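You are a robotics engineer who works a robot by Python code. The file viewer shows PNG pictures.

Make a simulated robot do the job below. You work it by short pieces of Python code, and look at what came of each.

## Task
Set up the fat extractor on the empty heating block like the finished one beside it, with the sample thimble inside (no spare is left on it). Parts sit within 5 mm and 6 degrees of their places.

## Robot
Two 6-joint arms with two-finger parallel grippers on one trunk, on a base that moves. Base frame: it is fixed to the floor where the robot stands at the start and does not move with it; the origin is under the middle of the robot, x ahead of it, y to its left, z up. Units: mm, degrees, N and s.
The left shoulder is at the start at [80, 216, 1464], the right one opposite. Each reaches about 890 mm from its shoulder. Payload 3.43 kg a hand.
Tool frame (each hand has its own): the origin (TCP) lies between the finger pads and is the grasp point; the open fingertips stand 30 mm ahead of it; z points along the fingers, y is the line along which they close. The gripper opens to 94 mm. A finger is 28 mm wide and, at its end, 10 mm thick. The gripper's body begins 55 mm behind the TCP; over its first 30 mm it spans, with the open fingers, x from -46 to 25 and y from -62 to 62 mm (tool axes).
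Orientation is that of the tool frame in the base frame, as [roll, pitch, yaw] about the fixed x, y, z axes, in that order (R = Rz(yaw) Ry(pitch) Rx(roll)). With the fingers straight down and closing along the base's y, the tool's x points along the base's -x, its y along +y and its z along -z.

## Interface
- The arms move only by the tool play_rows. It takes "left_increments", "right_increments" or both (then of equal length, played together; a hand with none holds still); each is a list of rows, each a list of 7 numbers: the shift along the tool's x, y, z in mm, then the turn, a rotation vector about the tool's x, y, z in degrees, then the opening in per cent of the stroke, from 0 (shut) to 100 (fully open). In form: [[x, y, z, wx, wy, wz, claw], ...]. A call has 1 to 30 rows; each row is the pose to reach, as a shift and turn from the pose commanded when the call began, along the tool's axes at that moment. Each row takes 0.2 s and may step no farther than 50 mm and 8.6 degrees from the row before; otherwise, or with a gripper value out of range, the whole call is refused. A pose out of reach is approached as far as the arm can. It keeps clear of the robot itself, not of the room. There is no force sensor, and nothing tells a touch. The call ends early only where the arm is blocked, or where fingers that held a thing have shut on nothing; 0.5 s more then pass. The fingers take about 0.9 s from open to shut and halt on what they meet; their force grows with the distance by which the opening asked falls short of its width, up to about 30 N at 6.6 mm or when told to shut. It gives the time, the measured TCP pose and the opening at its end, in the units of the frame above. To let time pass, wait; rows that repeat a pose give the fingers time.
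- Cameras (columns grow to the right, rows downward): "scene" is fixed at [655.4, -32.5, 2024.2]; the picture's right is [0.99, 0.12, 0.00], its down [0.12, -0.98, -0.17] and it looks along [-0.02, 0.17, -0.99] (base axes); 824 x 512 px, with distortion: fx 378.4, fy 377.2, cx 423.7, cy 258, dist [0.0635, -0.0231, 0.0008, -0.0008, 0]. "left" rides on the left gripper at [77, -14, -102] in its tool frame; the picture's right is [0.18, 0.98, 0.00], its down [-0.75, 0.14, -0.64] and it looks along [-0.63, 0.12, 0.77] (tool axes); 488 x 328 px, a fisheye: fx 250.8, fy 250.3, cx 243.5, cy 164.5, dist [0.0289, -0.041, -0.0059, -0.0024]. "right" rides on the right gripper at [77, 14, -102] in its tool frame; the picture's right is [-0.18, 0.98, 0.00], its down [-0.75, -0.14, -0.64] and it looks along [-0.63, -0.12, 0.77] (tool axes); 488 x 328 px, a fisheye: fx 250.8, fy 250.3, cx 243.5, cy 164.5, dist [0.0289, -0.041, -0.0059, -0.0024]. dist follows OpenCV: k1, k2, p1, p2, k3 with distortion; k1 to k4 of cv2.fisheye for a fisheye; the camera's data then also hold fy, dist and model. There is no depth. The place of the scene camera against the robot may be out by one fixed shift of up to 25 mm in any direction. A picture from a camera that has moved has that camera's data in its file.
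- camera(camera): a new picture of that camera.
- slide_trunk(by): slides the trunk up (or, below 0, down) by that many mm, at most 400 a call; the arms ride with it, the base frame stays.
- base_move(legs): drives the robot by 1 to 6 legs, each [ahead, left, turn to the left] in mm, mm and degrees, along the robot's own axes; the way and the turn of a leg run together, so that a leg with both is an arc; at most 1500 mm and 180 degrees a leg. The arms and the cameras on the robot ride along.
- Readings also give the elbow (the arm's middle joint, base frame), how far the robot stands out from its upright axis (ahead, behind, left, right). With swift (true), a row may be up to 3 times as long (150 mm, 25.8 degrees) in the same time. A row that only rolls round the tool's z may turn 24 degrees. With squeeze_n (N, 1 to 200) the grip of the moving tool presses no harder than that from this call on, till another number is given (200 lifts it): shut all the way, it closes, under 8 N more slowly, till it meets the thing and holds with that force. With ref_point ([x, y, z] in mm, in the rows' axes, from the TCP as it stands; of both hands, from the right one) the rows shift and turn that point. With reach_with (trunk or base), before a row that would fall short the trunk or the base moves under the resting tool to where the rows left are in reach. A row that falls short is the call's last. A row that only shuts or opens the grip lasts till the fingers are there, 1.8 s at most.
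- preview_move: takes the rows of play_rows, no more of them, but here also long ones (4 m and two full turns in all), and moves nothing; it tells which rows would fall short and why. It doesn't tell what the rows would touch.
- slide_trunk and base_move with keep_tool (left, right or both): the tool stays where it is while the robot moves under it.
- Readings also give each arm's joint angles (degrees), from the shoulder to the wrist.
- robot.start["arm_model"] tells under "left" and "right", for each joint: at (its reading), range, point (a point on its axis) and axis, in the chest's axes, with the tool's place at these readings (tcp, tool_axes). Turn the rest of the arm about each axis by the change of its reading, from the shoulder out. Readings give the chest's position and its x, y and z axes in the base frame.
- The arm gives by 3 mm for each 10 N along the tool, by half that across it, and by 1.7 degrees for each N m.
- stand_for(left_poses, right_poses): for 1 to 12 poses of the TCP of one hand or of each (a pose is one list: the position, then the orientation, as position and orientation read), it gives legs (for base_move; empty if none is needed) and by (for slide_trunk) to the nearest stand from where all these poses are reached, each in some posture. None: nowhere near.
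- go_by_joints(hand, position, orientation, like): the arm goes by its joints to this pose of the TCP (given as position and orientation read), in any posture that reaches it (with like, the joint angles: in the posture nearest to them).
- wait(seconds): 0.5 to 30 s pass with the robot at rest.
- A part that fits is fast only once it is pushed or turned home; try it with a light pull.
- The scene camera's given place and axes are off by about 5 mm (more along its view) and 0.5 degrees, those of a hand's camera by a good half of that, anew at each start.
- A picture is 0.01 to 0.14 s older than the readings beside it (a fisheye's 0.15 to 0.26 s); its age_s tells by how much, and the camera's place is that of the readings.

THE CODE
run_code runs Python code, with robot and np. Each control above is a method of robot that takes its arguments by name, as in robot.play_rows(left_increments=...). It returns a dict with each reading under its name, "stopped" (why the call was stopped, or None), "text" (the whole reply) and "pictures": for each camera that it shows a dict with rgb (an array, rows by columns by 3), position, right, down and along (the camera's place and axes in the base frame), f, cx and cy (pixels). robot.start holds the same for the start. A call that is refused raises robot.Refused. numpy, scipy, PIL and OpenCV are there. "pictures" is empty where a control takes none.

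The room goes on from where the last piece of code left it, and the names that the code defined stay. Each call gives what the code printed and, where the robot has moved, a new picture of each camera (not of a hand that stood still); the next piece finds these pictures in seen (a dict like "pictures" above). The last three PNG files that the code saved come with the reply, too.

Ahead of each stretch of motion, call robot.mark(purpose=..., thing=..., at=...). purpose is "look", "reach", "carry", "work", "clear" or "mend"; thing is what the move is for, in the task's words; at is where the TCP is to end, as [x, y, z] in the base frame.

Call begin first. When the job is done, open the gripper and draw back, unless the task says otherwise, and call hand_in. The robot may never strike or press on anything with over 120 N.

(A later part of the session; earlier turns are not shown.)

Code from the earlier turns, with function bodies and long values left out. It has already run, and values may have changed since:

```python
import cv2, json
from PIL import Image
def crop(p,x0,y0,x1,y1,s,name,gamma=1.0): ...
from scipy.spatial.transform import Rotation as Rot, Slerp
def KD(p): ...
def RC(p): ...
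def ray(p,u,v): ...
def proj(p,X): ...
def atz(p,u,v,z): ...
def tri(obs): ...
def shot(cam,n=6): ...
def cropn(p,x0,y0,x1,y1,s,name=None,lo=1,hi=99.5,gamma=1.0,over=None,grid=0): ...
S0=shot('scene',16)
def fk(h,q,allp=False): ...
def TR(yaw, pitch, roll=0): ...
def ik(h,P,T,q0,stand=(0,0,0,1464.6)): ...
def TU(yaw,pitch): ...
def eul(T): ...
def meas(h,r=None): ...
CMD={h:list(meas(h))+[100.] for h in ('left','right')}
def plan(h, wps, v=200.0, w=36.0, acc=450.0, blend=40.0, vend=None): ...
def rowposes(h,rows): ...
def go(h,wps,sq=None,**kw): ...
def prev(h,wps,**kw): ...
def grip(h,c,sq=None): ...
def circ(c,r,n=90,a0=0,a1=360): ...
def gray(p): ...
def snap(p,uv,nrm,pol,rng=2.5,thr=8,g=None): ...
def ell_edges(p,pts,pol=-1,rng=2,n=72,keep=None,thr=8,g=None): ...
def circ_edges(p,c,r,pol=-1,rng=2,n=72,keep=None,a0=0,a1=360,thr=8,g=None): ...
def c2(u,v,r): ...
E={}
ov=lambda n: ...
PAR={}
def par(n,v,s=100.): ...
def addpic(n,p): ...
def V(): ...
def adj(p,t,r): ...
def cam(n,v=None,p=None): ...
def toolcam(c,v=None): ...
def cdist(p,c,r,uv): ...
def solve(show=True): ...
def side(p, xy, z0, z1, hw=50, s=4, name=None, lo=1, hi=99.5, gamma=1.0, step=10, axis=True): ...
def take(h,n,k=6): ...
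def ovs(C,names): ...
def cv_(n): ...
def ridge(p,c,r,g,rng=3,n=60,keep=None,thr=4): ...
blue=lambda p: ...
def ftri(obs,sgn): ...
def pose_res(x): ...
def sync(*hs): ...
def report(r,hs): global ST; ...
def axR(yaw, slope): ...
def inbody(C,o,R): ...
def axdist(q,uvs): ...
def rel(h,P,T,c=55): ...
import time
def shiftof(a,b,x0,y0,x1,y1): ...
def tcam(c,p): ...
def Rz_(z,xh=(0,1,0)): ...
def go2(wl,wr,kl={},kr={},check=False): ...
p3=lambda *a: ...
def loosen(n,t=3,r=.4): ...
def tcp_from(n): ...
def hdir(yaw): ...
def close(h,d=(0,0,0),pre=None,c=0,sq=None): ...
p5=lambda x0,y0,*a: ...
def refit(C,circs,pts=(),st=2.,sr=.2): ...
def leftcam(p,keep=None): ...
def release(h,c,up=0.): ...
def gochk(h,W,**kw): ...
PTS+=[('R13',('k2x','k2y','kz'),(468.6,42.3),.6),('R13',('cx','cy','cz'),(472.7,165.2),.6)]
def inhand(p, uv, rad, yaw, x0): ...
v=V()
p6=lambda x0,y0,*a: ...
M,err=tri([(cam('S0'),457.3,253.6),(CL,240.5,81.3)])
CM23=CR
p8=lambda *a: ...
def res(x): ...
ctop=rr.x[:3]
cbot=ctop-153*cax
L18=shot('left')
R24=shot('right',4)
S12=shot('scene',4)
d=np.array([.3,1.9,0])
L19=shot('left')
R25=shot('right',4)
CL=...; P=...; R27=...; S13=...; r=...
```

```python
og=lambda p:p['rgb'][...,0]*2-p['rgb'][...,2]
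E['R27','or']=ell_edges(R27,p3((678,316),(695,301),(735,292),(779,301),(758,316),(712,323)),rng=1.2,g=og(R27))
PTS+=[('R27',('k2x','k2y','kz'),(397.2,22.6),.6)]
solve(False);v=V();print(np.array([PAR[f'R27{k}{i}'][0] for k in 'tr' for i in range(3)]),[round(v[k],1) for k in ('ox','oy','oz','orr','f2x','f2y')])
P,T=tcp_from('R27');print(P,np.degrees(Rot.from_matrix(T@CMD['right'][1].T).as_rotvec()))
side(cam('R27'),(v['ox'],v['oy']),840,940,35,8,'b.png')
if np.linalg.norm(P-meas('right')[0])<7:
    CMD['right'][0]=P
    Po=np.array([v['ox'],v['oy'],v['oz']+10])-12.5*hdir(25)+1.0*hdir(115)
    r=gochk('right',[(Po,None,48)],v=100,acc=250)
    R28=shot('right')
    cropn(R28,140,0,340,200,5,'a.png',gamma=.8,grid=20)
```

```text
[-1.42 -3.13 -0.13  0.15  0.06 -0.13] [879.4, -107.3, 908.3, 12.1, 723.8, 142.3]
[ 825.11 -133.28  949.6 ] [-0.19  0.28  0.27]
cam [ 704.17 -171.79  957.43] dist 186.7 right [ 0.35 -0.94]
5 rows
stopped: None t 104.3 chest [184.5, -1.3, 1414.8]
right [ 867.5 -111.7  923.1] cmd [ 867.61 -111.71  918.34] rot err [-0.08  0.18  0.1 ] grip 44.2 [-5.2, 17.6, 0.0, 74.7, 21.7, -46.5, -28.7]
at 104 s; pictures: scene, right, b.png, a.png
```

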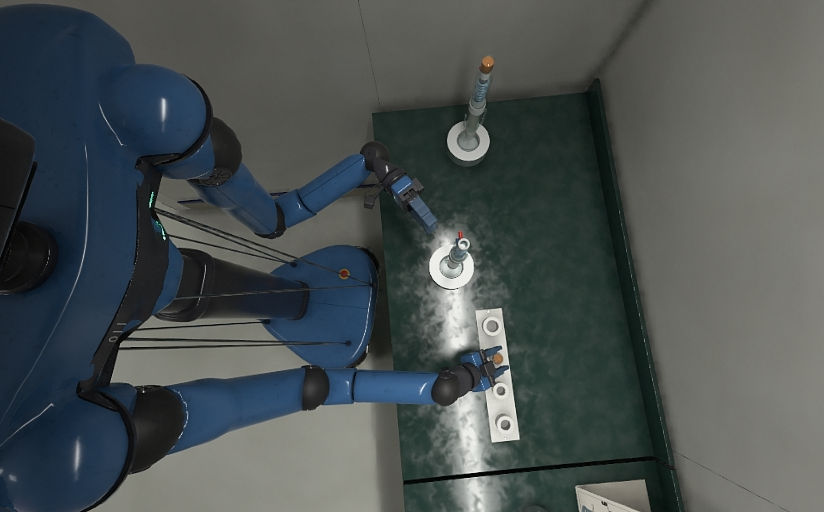

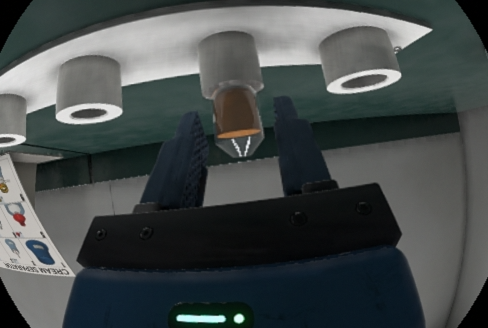

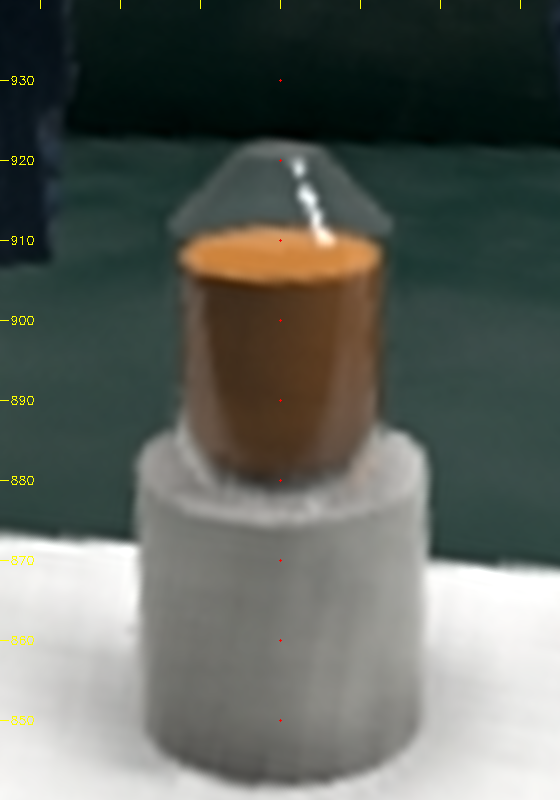

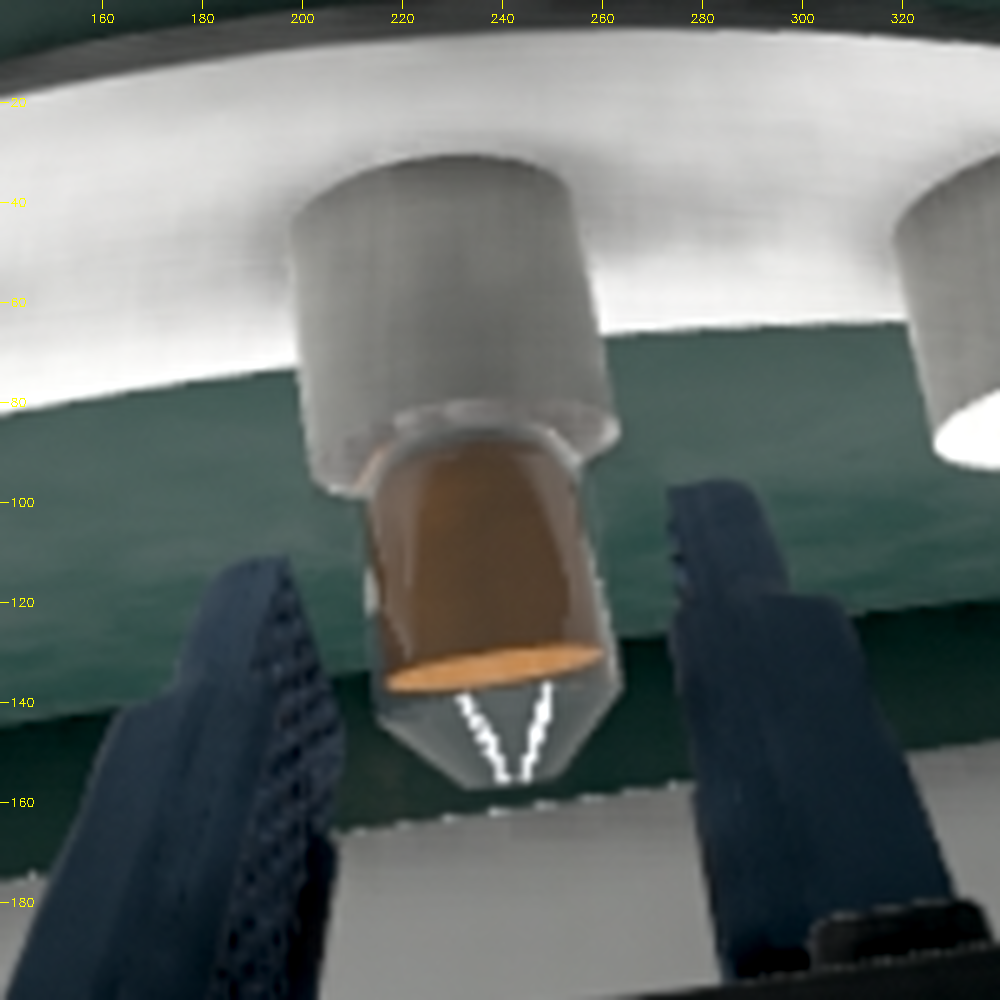

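```python
e=ell_edges(R28,p5(140,0,(384,685),(420,665),(500,650),(570,644),(604,653),(560,673),(480,688),(410,693)),rng=1.2,g=og(R28))
do=inhand(R28,e,v['orr'],25,13*hdir(25)-[0,0,10])
if abs(do@hdir(25)-13.5)<4 and abs(do[2]+10)<2.5:
    r=close('right',(do@hdir(115)+.9)*hdir(115)+[0,0,do[2]+11.5],pre=41,c=0)
    time.sleep(.4);R29=shot('right',3)
    if 25.5<r['right_grip_width']<28.3:
        robot.mark(purpose='carry',thing='drying tube',at=[719,130,1270])
        P0=CMD['right'][0].copy();r=go('right',[(P0+[0,0,10],None,None)],v=60,acc=150)
        R30=shot('right',3);print(shiftof(R29,R30,222,120,252,144))
        Image.fromarray(np.hstack([cropn(p,180,20,300,200,4,grid=20,gamma=.8) for p in (R28,R29,R30)])).save('a.png')
e=circ_edges(cam('S0',p=S13),(M[0]+1,M[1],1231),11.9,rng=1.2,thr=15);(u_,v_),_,_=cv2.fitEllipse(e.astype(np.float32))
CT=atz(cam('S0'),u_,v_,1230.5);print(u_,v_,CT)
```

```text
h,lat,v [ 12.96  -0.14 -11.42] 0.14
stopped: None t 105.0 chest [184.5, -1.3, 1414.8]
right [ 865.6 -113.4  922.8] cmd [ 867.29 -111.02  918.42] rot err [-0.08  0.18  0.1 ] grip 26.1 [-5.2, 17.5, 0.0, 74.9, 21.6, -46.5, -28.7]
3 rows
stopped: None t 105.9 chest [184.4, -1.3, 1414.8]
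right [ 866.4 -112.3  933.5] cmd [ 867.29 -111.02  928.42] rot err [-0.08  0.18  0.1 ] grip 26.1 [-5.3, 17.4, 0.0, 76.7, 20.9, -48.1, -27.7]
(0.998, array([ 0.01, -0.05], dtype=float32))
463.4441223144531 243.49343872070312 [ 725.57  142.57 1230.5 ]
at 106 s; pictures: scene, right, a.png
```

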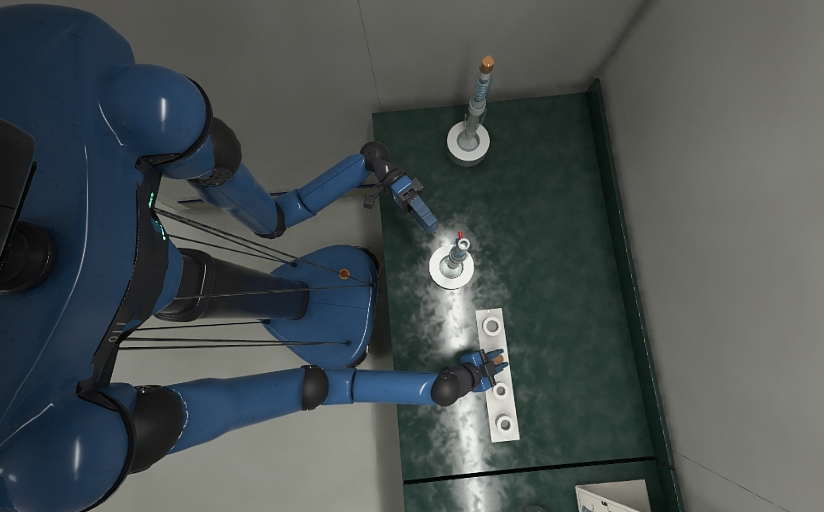

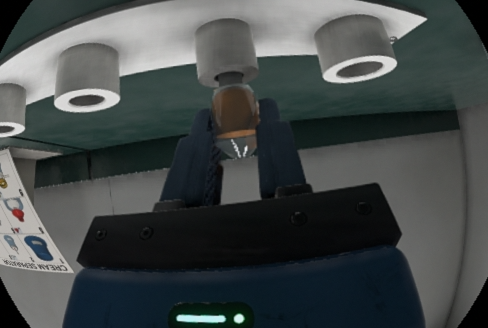

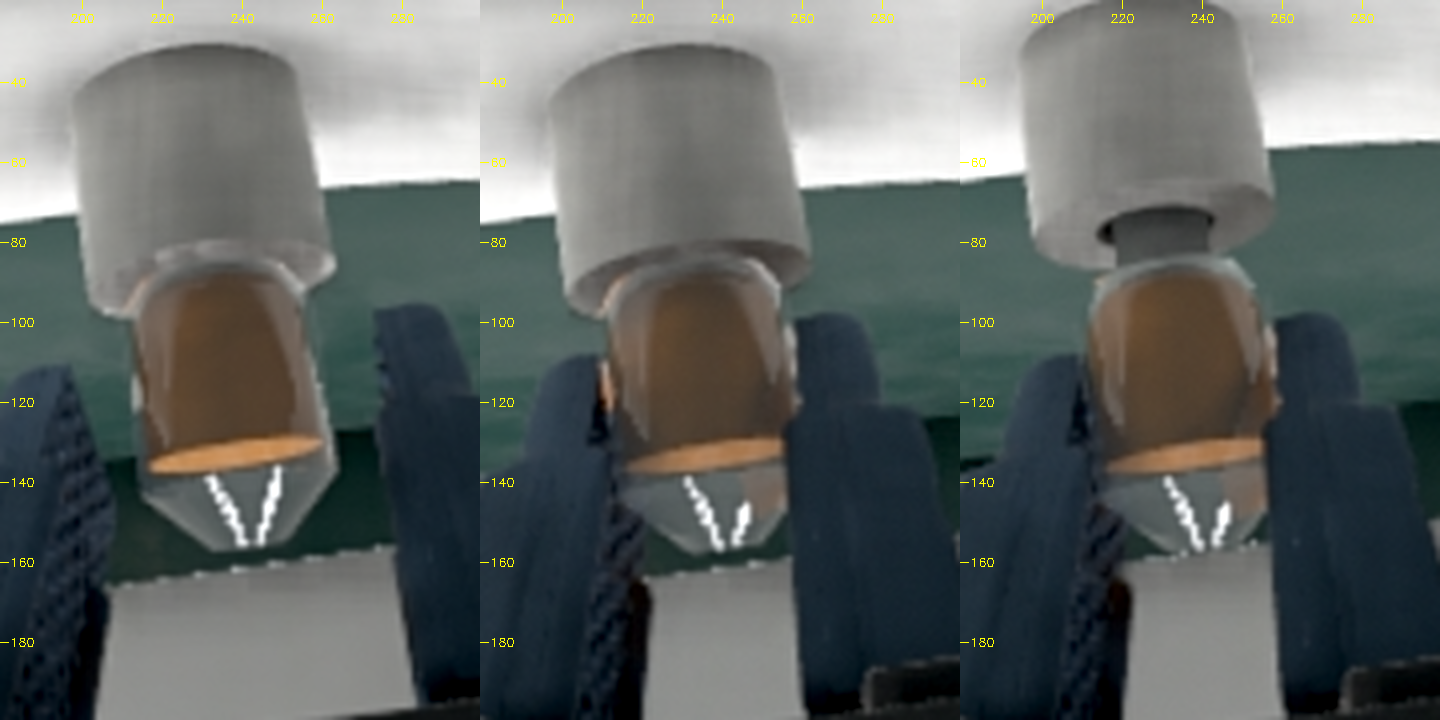

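```python
Ph=np.r_[CT[:2],1298]-13*hdir(62)+.9*hdir(152)+[-2.2,2.5,0]
r=gochk('right',[(P0+[0,0,80],None,None),((765,45,1300),TU(56,40),None),(Ph+[0,0,16],TU(62,40),None),(Ph,None,None)],v=180,acc=240,blend=[40,80,20])
R31=shot('right');L21=shot('left');CL=leftcam(L21)
side(CL,CT[:2],1190,1320,40,7,'a.png');cropn(R31,175,0,295,160,6,'b.png',grid=10,gamma=.8)
```

```text
19 rows
stopped: None t 110.7 chest [184.7, -1.3, 1414.8]
right [ 716.2  131.9 1304.1] cmd [ 716.48  134.02 1298.  ] rot err [0.36 0.03 0.23] grip 26.1 [-29.4, 40.7, 0.0, 113.9, 26.4, -107.7, -14.0]
refit [-0.58  0.14 -0.03 -0.02 -0.2   0.01] 0.13
cam [ 505.91  241.1  1118.76] dist 240.7 right [-0.41 -0.91]
at 111 s; pictures: scene, right, a.png, b.png
```

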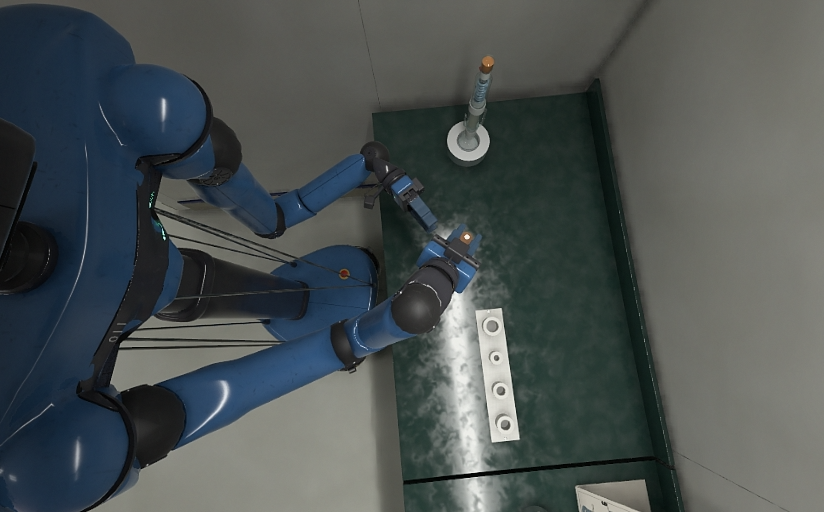

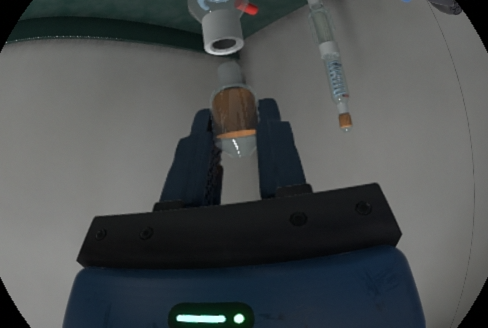

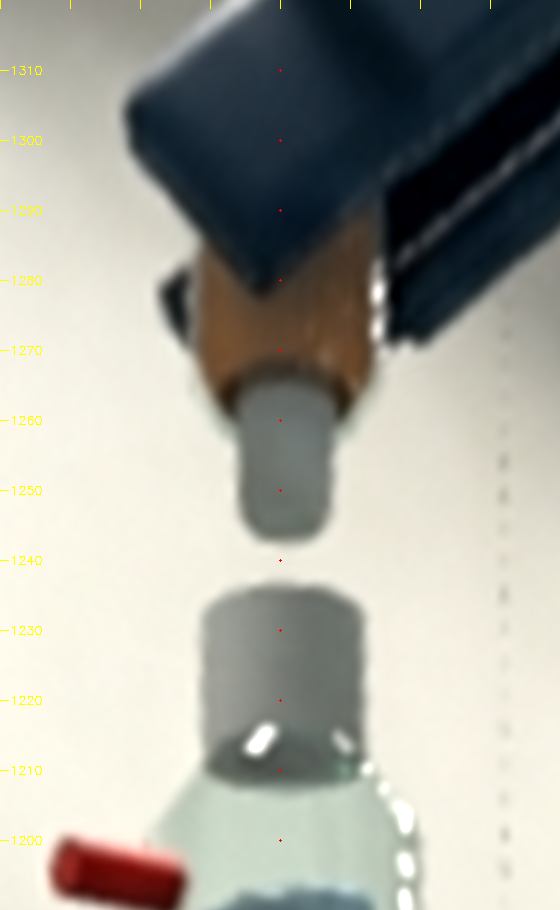

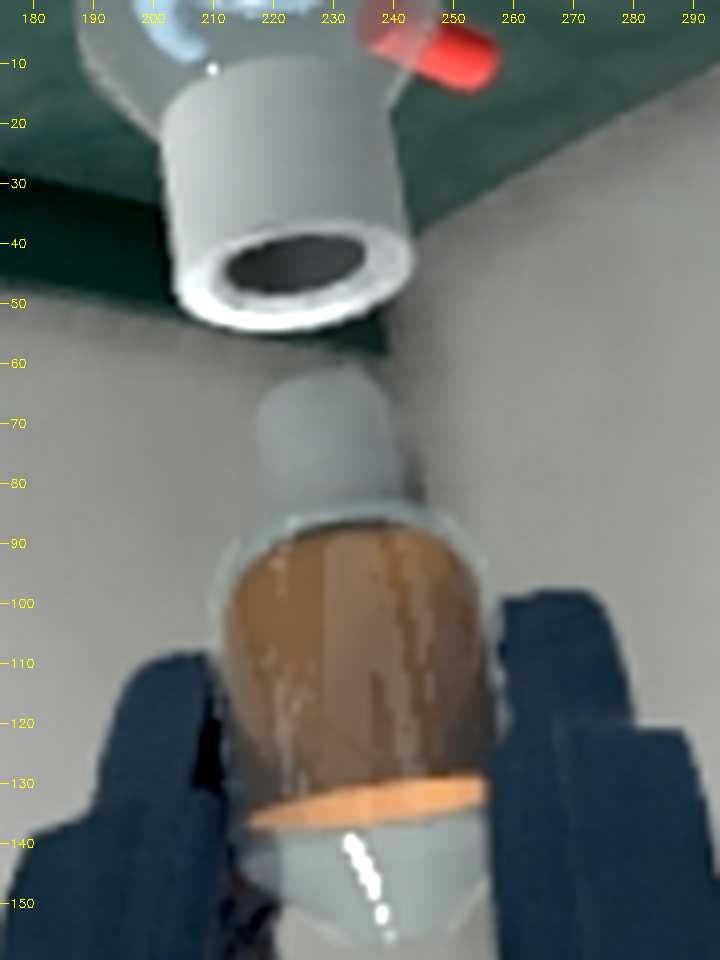

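```python
e=ell_edges(R31,p6(175,0,(175,287),(205,247),(270,222),(340,217),(395,232),(414,262),(380,303),(310,328),(230,328)),rng=1.2,thr=4)
dm=inhand(R31,e,11.9,62,13*hdir(62)-[0,0,70])
P,T,_=CMD['right'];tc=toolcam('R');q={**tc,'position':T@tc['position'],'right':T@tc['right'],'down':T@tc['down'],'along':T@tc['along']}
def onplane(u,v_):
    o,d=ray(q,u,v_);X=o+d*((dm-o)@hdir(62))/(d@hdir(62));return np.array([X@hdir(152),X[2]])
sp_=onplane(229,74);ot=onplane(236.8,133.3);print(sp_,ot)
lat=dm@hdir(152)-sp_[0];drop=(ot[1]-dm[2])-27.0;print(lat,drop)
if abs(lat)<3 and 28<drop<35:
    d=lat*hdir(152)+.4*np.array([.41,.91,0])
    r=gochk('right',[(P+d+[0,0,-6],None,None),(P+d+[0,0,-drop],None,None)],v=25,acc=60,blend=3)
    R32=shot('right');L22=shot('left');CL=leftcam(L22);print(shiftof(R31,R32,222,120,252,144))
    Image.fromarray(np.hstack([side(CL,CT[:2],1150,1300,40,5),side(CM23,(v['mx'],v['my']),1150,1300,40,5)])).save('a.png');cropn(R32,175,0,295,160,6,'b.png',grid=10,gamma=.8)
```

```text
h,lat,v [ 15.15  -1.65 -67.77] 0.37
[ -0.84 -48.15] [ -1.2  -11.91]
-0.808039544515945 28.85731047989608
8 rows
stopped: None t 112.8 chest [184.7, -1.3, 1414.8]
right [ 717.3  132.2 1274.1] cmd [ 717.35  134.   1269.14] rot err [0.36 0.03 0.23] grip 26.1 [-29.4, 37.1, 0.0, 113.7, 25.9, -104.2, -15.7]
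refit [-0.56  0.08 -0.04 -0.01 -0.2   0.02] 0.13
(0.999, array([-0.02, -0.01], dtype=float32))
cam [ 505.9   241.05 1118.75] dist 240.7 right [-0.41 -0.91]
cam [ 728.    -66.62 1259.39] dist 607.7 right [ 1.   -0.01]
at 113 s; pictures: scene, right, a.png, b.png
```

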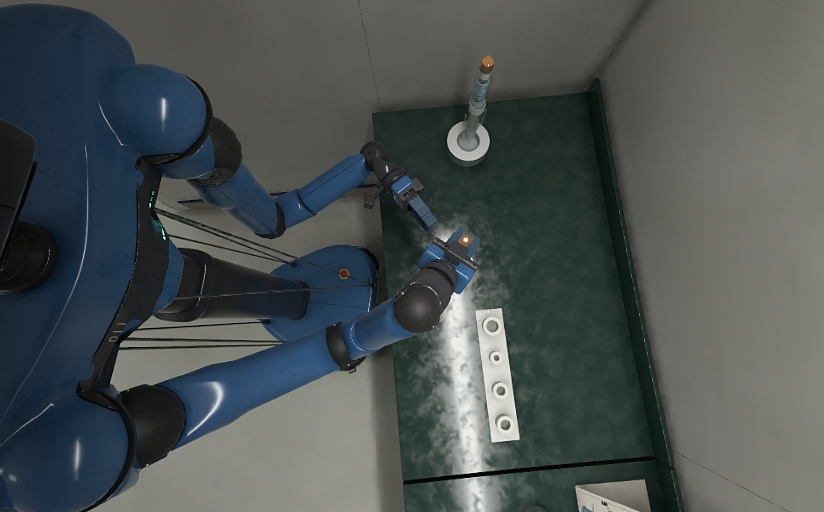

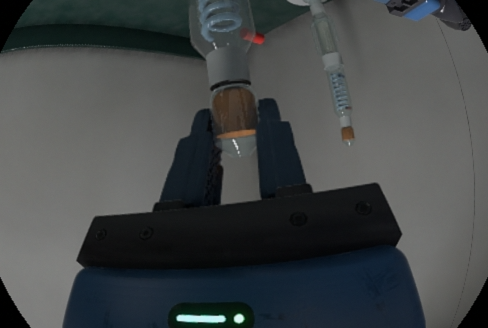

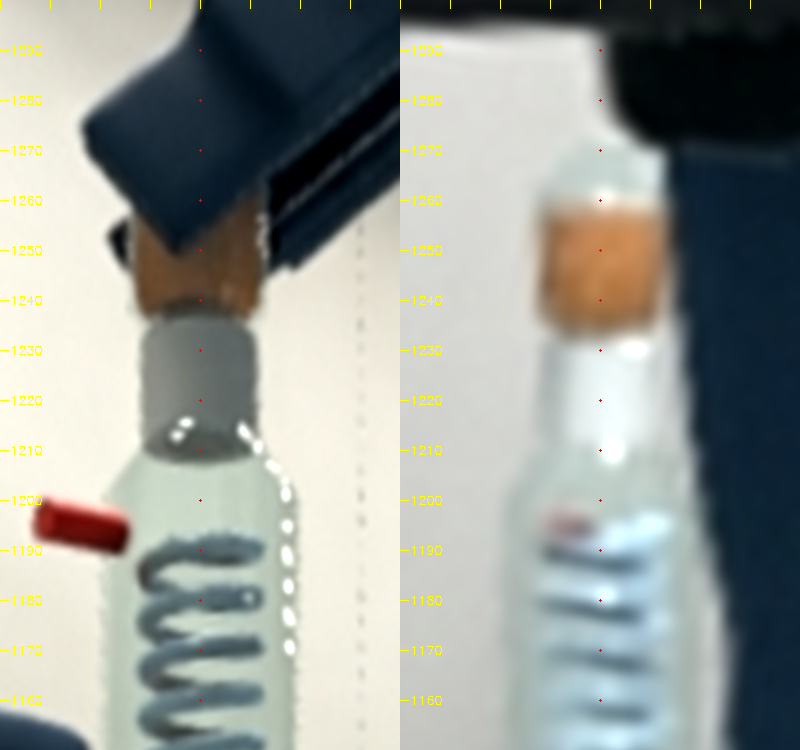

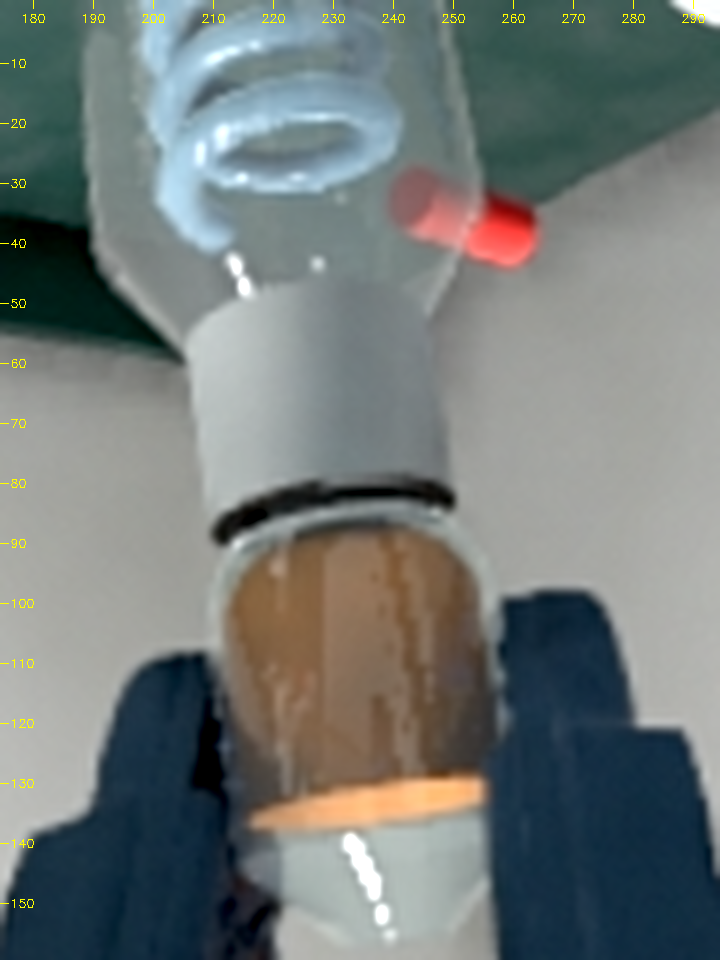

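```python
P,T,_=CMD['right'];s=(T.T@np.array([0,0,-3.])).round(3).tolist()
r=robot.play_rows(right_increments=[s+[0,0,0,0]]);CMD['right'][0]=P+[0,0,-3];report(r,['right'])
robot.mark(purpose='clear',thing='drying tube',at=[690,-40,1220])
r=release('right',56)
R33=shot('right');L23=shot('left');CL=leftcam(L23);CL23=CL
Image.fromarray(np.hstack([side(CL,CT[:2],1150,1300,40,5),side(CM23,(v['mx'],v['my']),1150,1300,40,5)])).save('a.png');cropn(R33,175,0,295,160,6,'b.png',grid=10,gamma=.8)
```

```text
stopped: None t 113.5 chest [184.7, -1.3, 1414.8]
right [ 717.3  133.3 1272.7] cmd [ 717.35  134.   1266.14] rot err [0.36 0.03 0.23] grip 26.1 [-29.5, 36.8, 0.0, 113.8, 25.8, -104.0, -15.8]
stopped: None t 114.3 chest [184.6, -1.2, 1414.8]
right [ 717.4  133.6 1272.5] cmd [ 717.35  134.   1266.14] rot err [-0.18  0.09  0.2 ] grip 53.2 [-29.6, 37.0, 0.0, 113.6, 25.4, -104.4, -16.0]
refit [-0.55  0.13 -0.03 -0.01 -0.2   0.02] 0.13
cam [ 505.91  241.09 1118.74] dist 240.7 right [-0.41 -0.91]
cam [ 728.    -66.62 1259.39] dist 607.7 right [ 1.   -0.01]
at 114 s; pictures: scene, right, a.png, b.png
```

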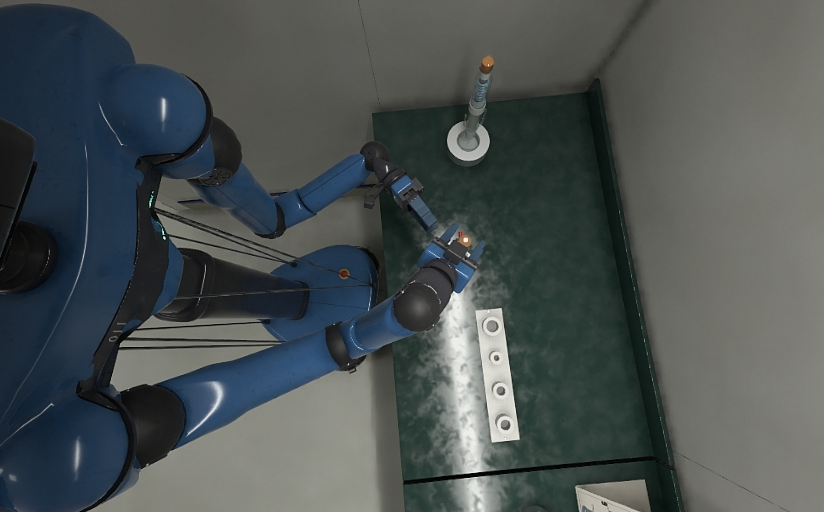

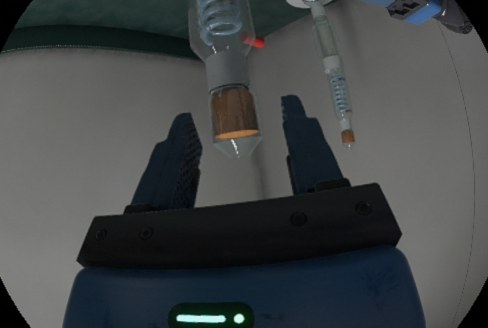

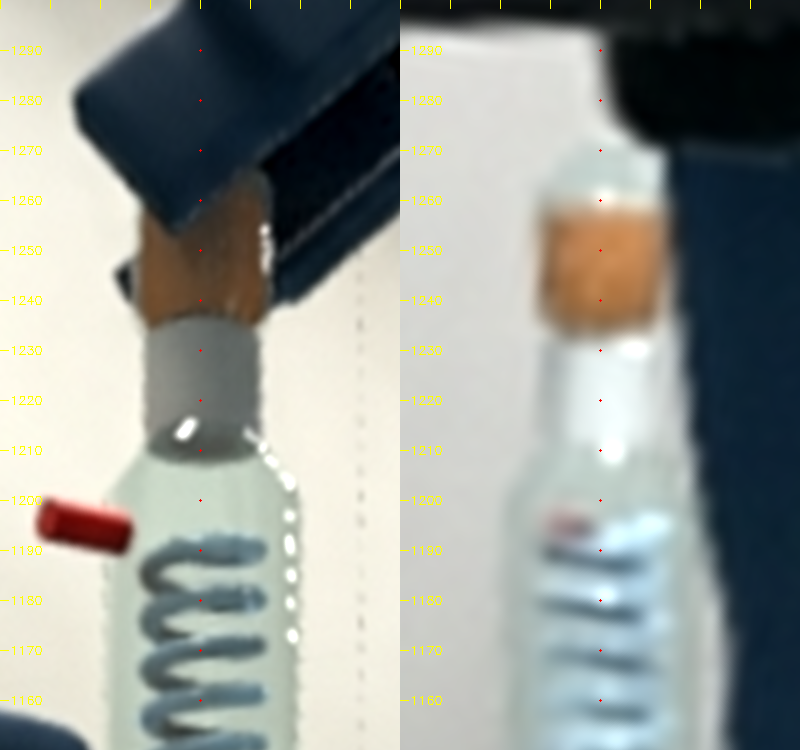

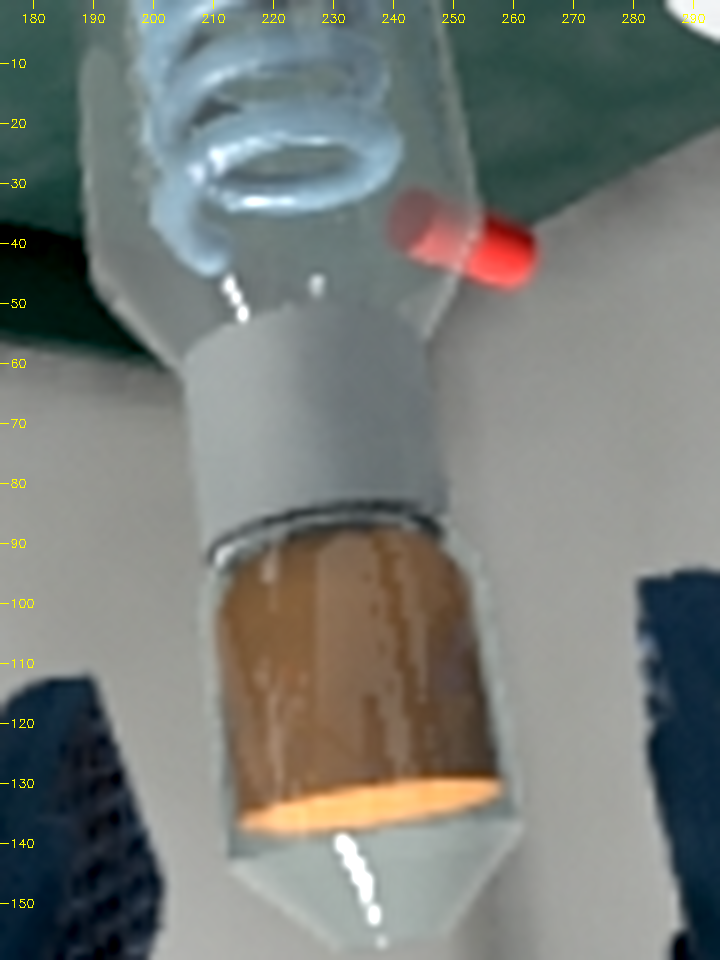

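```python
P,T,_=CMD['right'];PL=CMD['left'][0]
Pe=P-150*hdir(70)+[0,0,-15]
robot.mark(purpose='clear',thing='fat extractor',at=Pe.round(1).tolist())
r=go2([(PL+[-45,45,0],None,100)],[(P-60*hdir(62)+[0,0,6],None,70),(Pe,TU(66,36),100)],kl=dict(v=60,acc=150),kr=dict(v=130,acc=250))
time.sleep(2)
R34=cam('R',p=shot('right'));L24=shot('left');S14=shot('scene',8)
C=adj(L24,np.array([V()[f'Lt{i}']+V()[f'L8t{i}'] for i in range(3)]),np.array([V()[f'Lr{i}']+V()[f'L8r{i}'] for i in range(3)]))
e=circ_edges(C,*cv_('blk'),rng=4,a0=10,a1=290);C=refit(C,[(*cv_('blk'),e)],st=2,sr=.2)
Image.fromarray(np.hstack([side(C,(v['bx'],v['by']),870,1290,45,3),side(R34,(v['bx'],v['by']),870,1290,45,3),side(CM23,(v['mx'],v['my']),870,1290,45,3)])).save('a.png')
cropn(S14,380,40,540,460,3,'b.png')
CS=cam('S0',p=S14);e=ell_edges(S14,c2(465,241,6),rng=2,g=og(S14),keep=lambda u,v:v<243 or u>467);(u_,v_),_,_=cv2.fitEllipse(e.astype(np.float32))
print('top over block centre',atz(CS,u_,v_,1258.5)[:2]-[v['bx'],v['by']],'model',atz(CS,487.5,60.8,1258.5)[:2]-[v['mx'],v['my']])
print('moved? model',shiftof(S0,S14,440,50,500,170),'block',shiftof(S0,S14,425,278,478,294),'rack',shiftof(S0,S14,486,435,524,446))
```

```text
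9 left hand would fall short: row 7, 8, 9 (row 7: the arm would meet the robot's body; short by 9.0 mm and 0.0 degrees; the last pose is in reach with the trunk moved by -50.0 mm; with reach_with the robot looks for a place from which the rows are in reach)
refit [-1.13  0.32  0.1  -0.01 -0.14  0.06] 0.14
cam [ 506.23  241.44 1119.16] dist 239.6 right [-0.42 -0.91]
cam [ 642.76   29.28 1279.62] dist 137.8 right [ 0.81 -0.59]
cam [ 728.    -66.62 1259.39] dist 607.7 right [ 1.   -0.01]
top over block centre [1.38 2.38] model [-0.4   1.15]
Traceback (most recent call last):
  File "code63", line 14, in <module>
    print('moved? model',shiftof(S0,S14,440,50,500,170),'block',shiftof(S0,S14,425,278,478,294),'rack',shiftof(S0,S14,486,435,524,446))
                                                                ~~~~~~~^^^^^^^^^^^^^^^^^^^^^^^^
  File "code27", line 10, in shiftof
    cc,M=cv2.findTransformECC(A,Bq,M,cv2.MOTION_TRANSLATION,(3,100,1e-5));return round(cc,3),M[:,2]
         ~~~~~~~~~~~~~~~~~~~~^^^^^^^^^^^^^^^^^^^^^^^^^^^^^^^^^^^^^^^^^^^^
cv2.error: OpenCV(4.12.0) /io/opencv/modules/video/src/ecc.cpp:589: error: (-7:Iterations do not converge) The algorithm stopped before its convergence. The correlation is going to be minimized. Images may be uncorrelated or non-overlapped in function 'findTransformECC'
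at 114 s; pictures: scene, a.png, b.png
```

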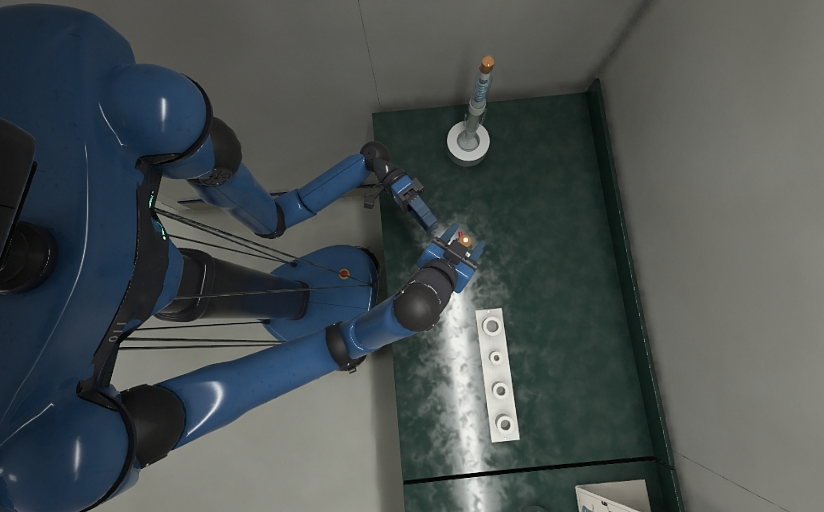

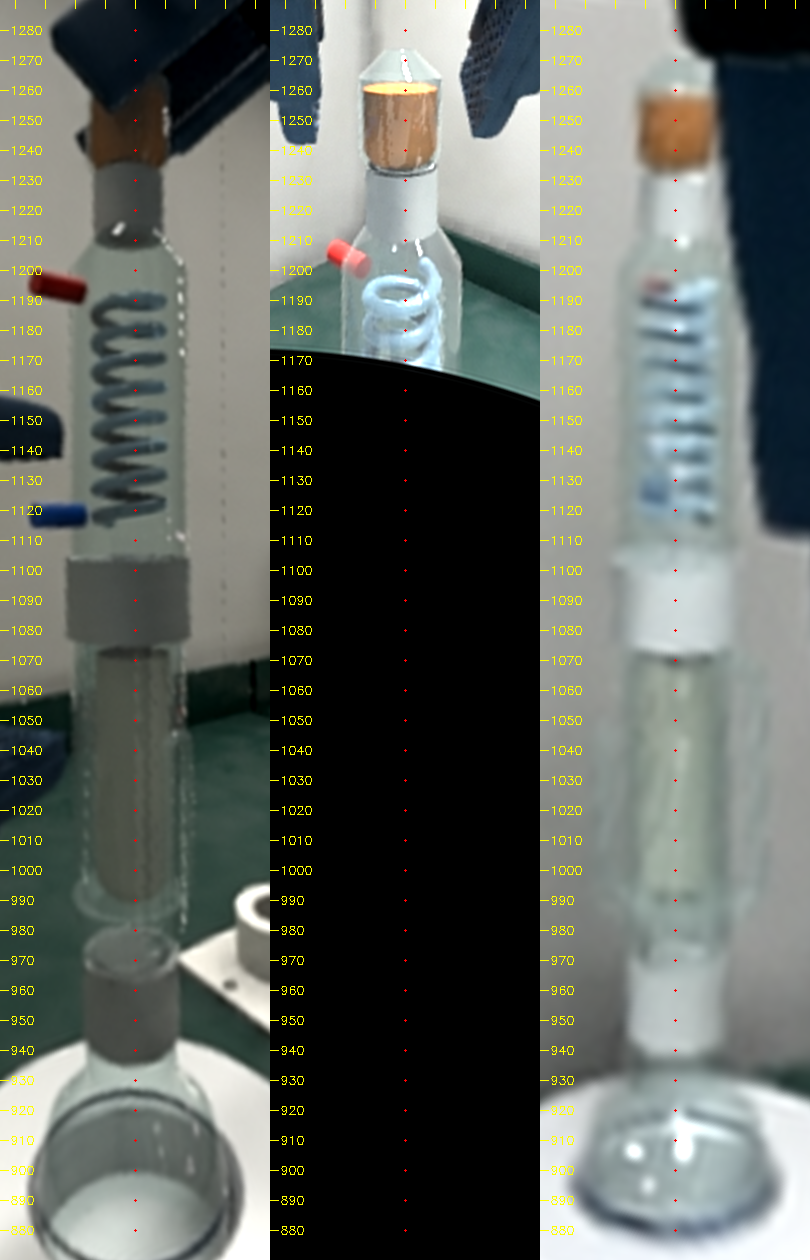

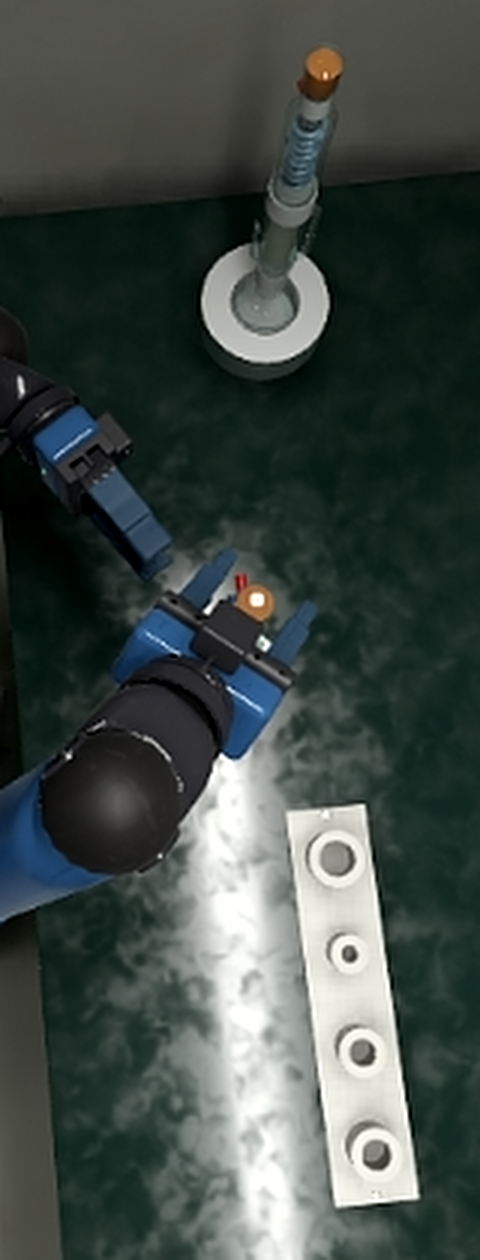

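```python
WR=[(P-60*hdir(62)+[0,0,6],None,70),(Pe,TU(66,36),100)]
r=None
for dl in ([-20,55,0],[-8,55,0],[-15,20,0]):
    r=go2([(PL+dl,None,100)],WR,kl=dict(v=60,acc=150),kr=dict(v=130,acc=250))
    if r: break
time.sleep(2)
R34=cam('R',p=shot('right'));L24=shot('left');S14=shot('scene',8)
C=adj(L24,np.array([V()[f'Lt{i}']+V()[f'L8t{i}'] for i in range(3)]),np.array([V()[f'Lr{i}']+V()[f'L8r{i}'] for i in range(3)]))
e=circ_edges(C,*cv_('blk'),rng=4,a0=20,a1=280);C=refit(C,[(*cv_('blk'),e)],st=2,sr=.2)
Image.fromarray(np.hstack([side(C,(v['bx'],v['by']),870,1290,45,3),side(R34,(v['bx'],v['by']),870,1290,45,3),side(CM23,(v['mx'],v['my']),870,1290,45,3)])).save('a.png')
cropn(S14,380,40,540,460,3,'b.png')
CS=cam('S0',p=S14);e=ell_edges(S14,c2(465,241,6),rng=2,g=og(S14),keep=lambda u,v:v<243 or u>467);(u_,v_),_,_=cv2.fitEllipse(e.astype(np.float32))
print('top over block centre',atz(CS,u_,v_,1258.5)[:2]-[v['bx'],v['by']],'model',atz(CS,487.5,60.8,1258.5)[:2]-[v['mx'],v['my']])
for n,b in (('model',(440,50,500,170)),('block',(425,278,478,294)),('rack',(486,435,524,446))):
    try: print(n,shiftof(S0,S14,*b))
    except Exception as ex: print(n,'hidden')
```

```text
9 every row is in reach
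stopped: None t 116.6 chest [184.6, -1.1, 1414.8]
left [ 614.4  275.9 1104.2] cmd [ 612.  278. 1105.] rot err [0.14 0.14 0.  ] grip 91.7 [46.2, -9.6, 0.0, 116.3, 90.0, -91.0, 16.7]
right [ 665.3   -7.7 1256. ] cmd [ 666.05   -6.95 1251.14] rot err [-0.37 -0.09 -0.22] grip 93.0 [-10.8, 24.2, 0.0, 133.0, 45.6, -111.6, -20.3]
refit [-2.3   0.36  0.56 -0.03 -0.13  0.01] 0.11
cam [ 485.86  294.69 1119.05] dist 283.2 right [-0.54 -0.84]
cam [ 598.56 -113.56 1254.23] dist 283.5 right [ 0.9  -0.44]
cam [ 728.    -66.62 1259.39] dist 607.7 right [ 1.   -0.01]
top over block centre [1.31 1.59] model [-0.4   1.15]
model (1.0, array([-0.01, -0.01], dtype=float32))
block (0.998, array([0.11, 0.01], dtype=float32))
rack (1.0, array([0.01, 0.01], dtype=float32))
at 117 s; pictures: scene, right, left, a.png, b.png
```

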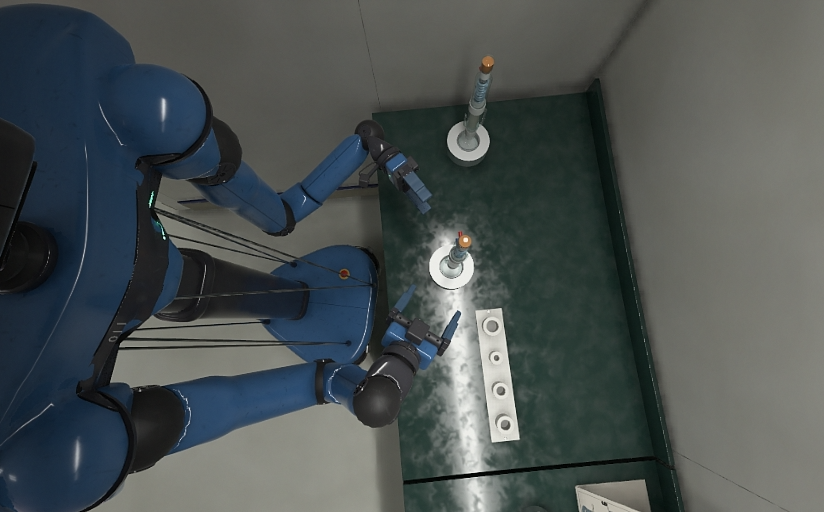

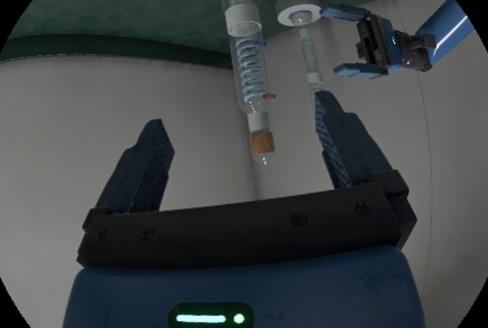

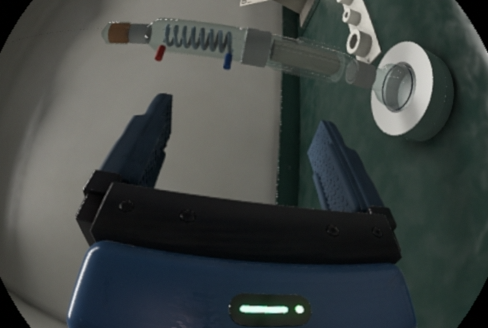

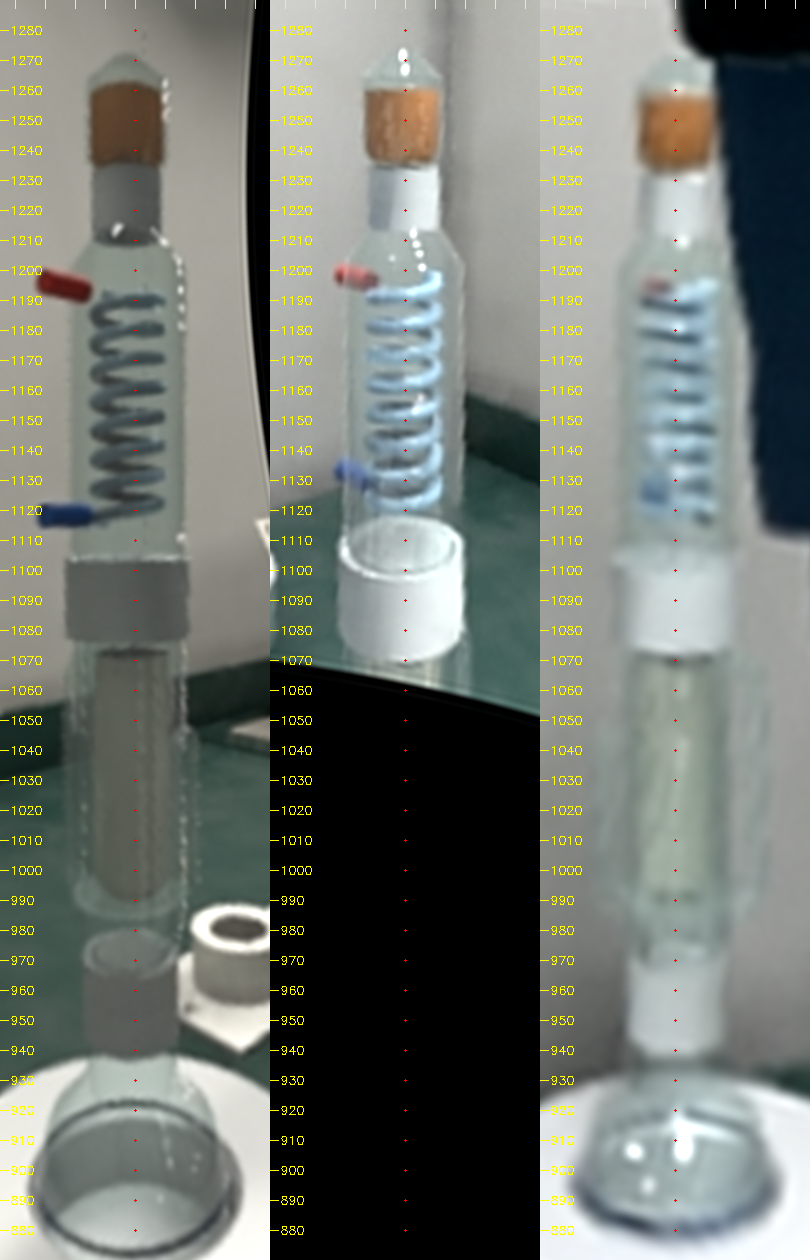

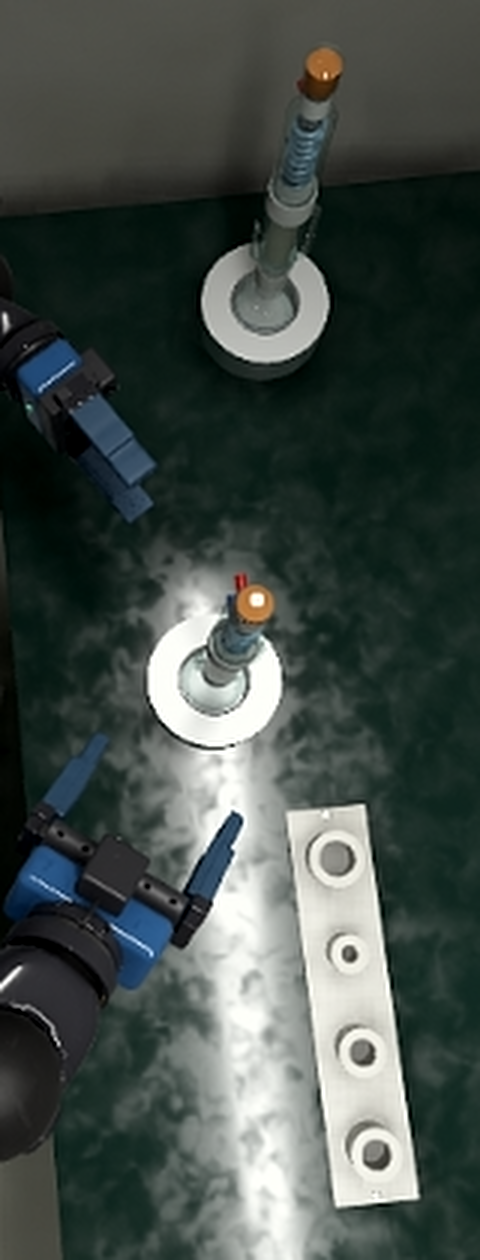

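Request:
hand_in()

```text
Handed in.
```

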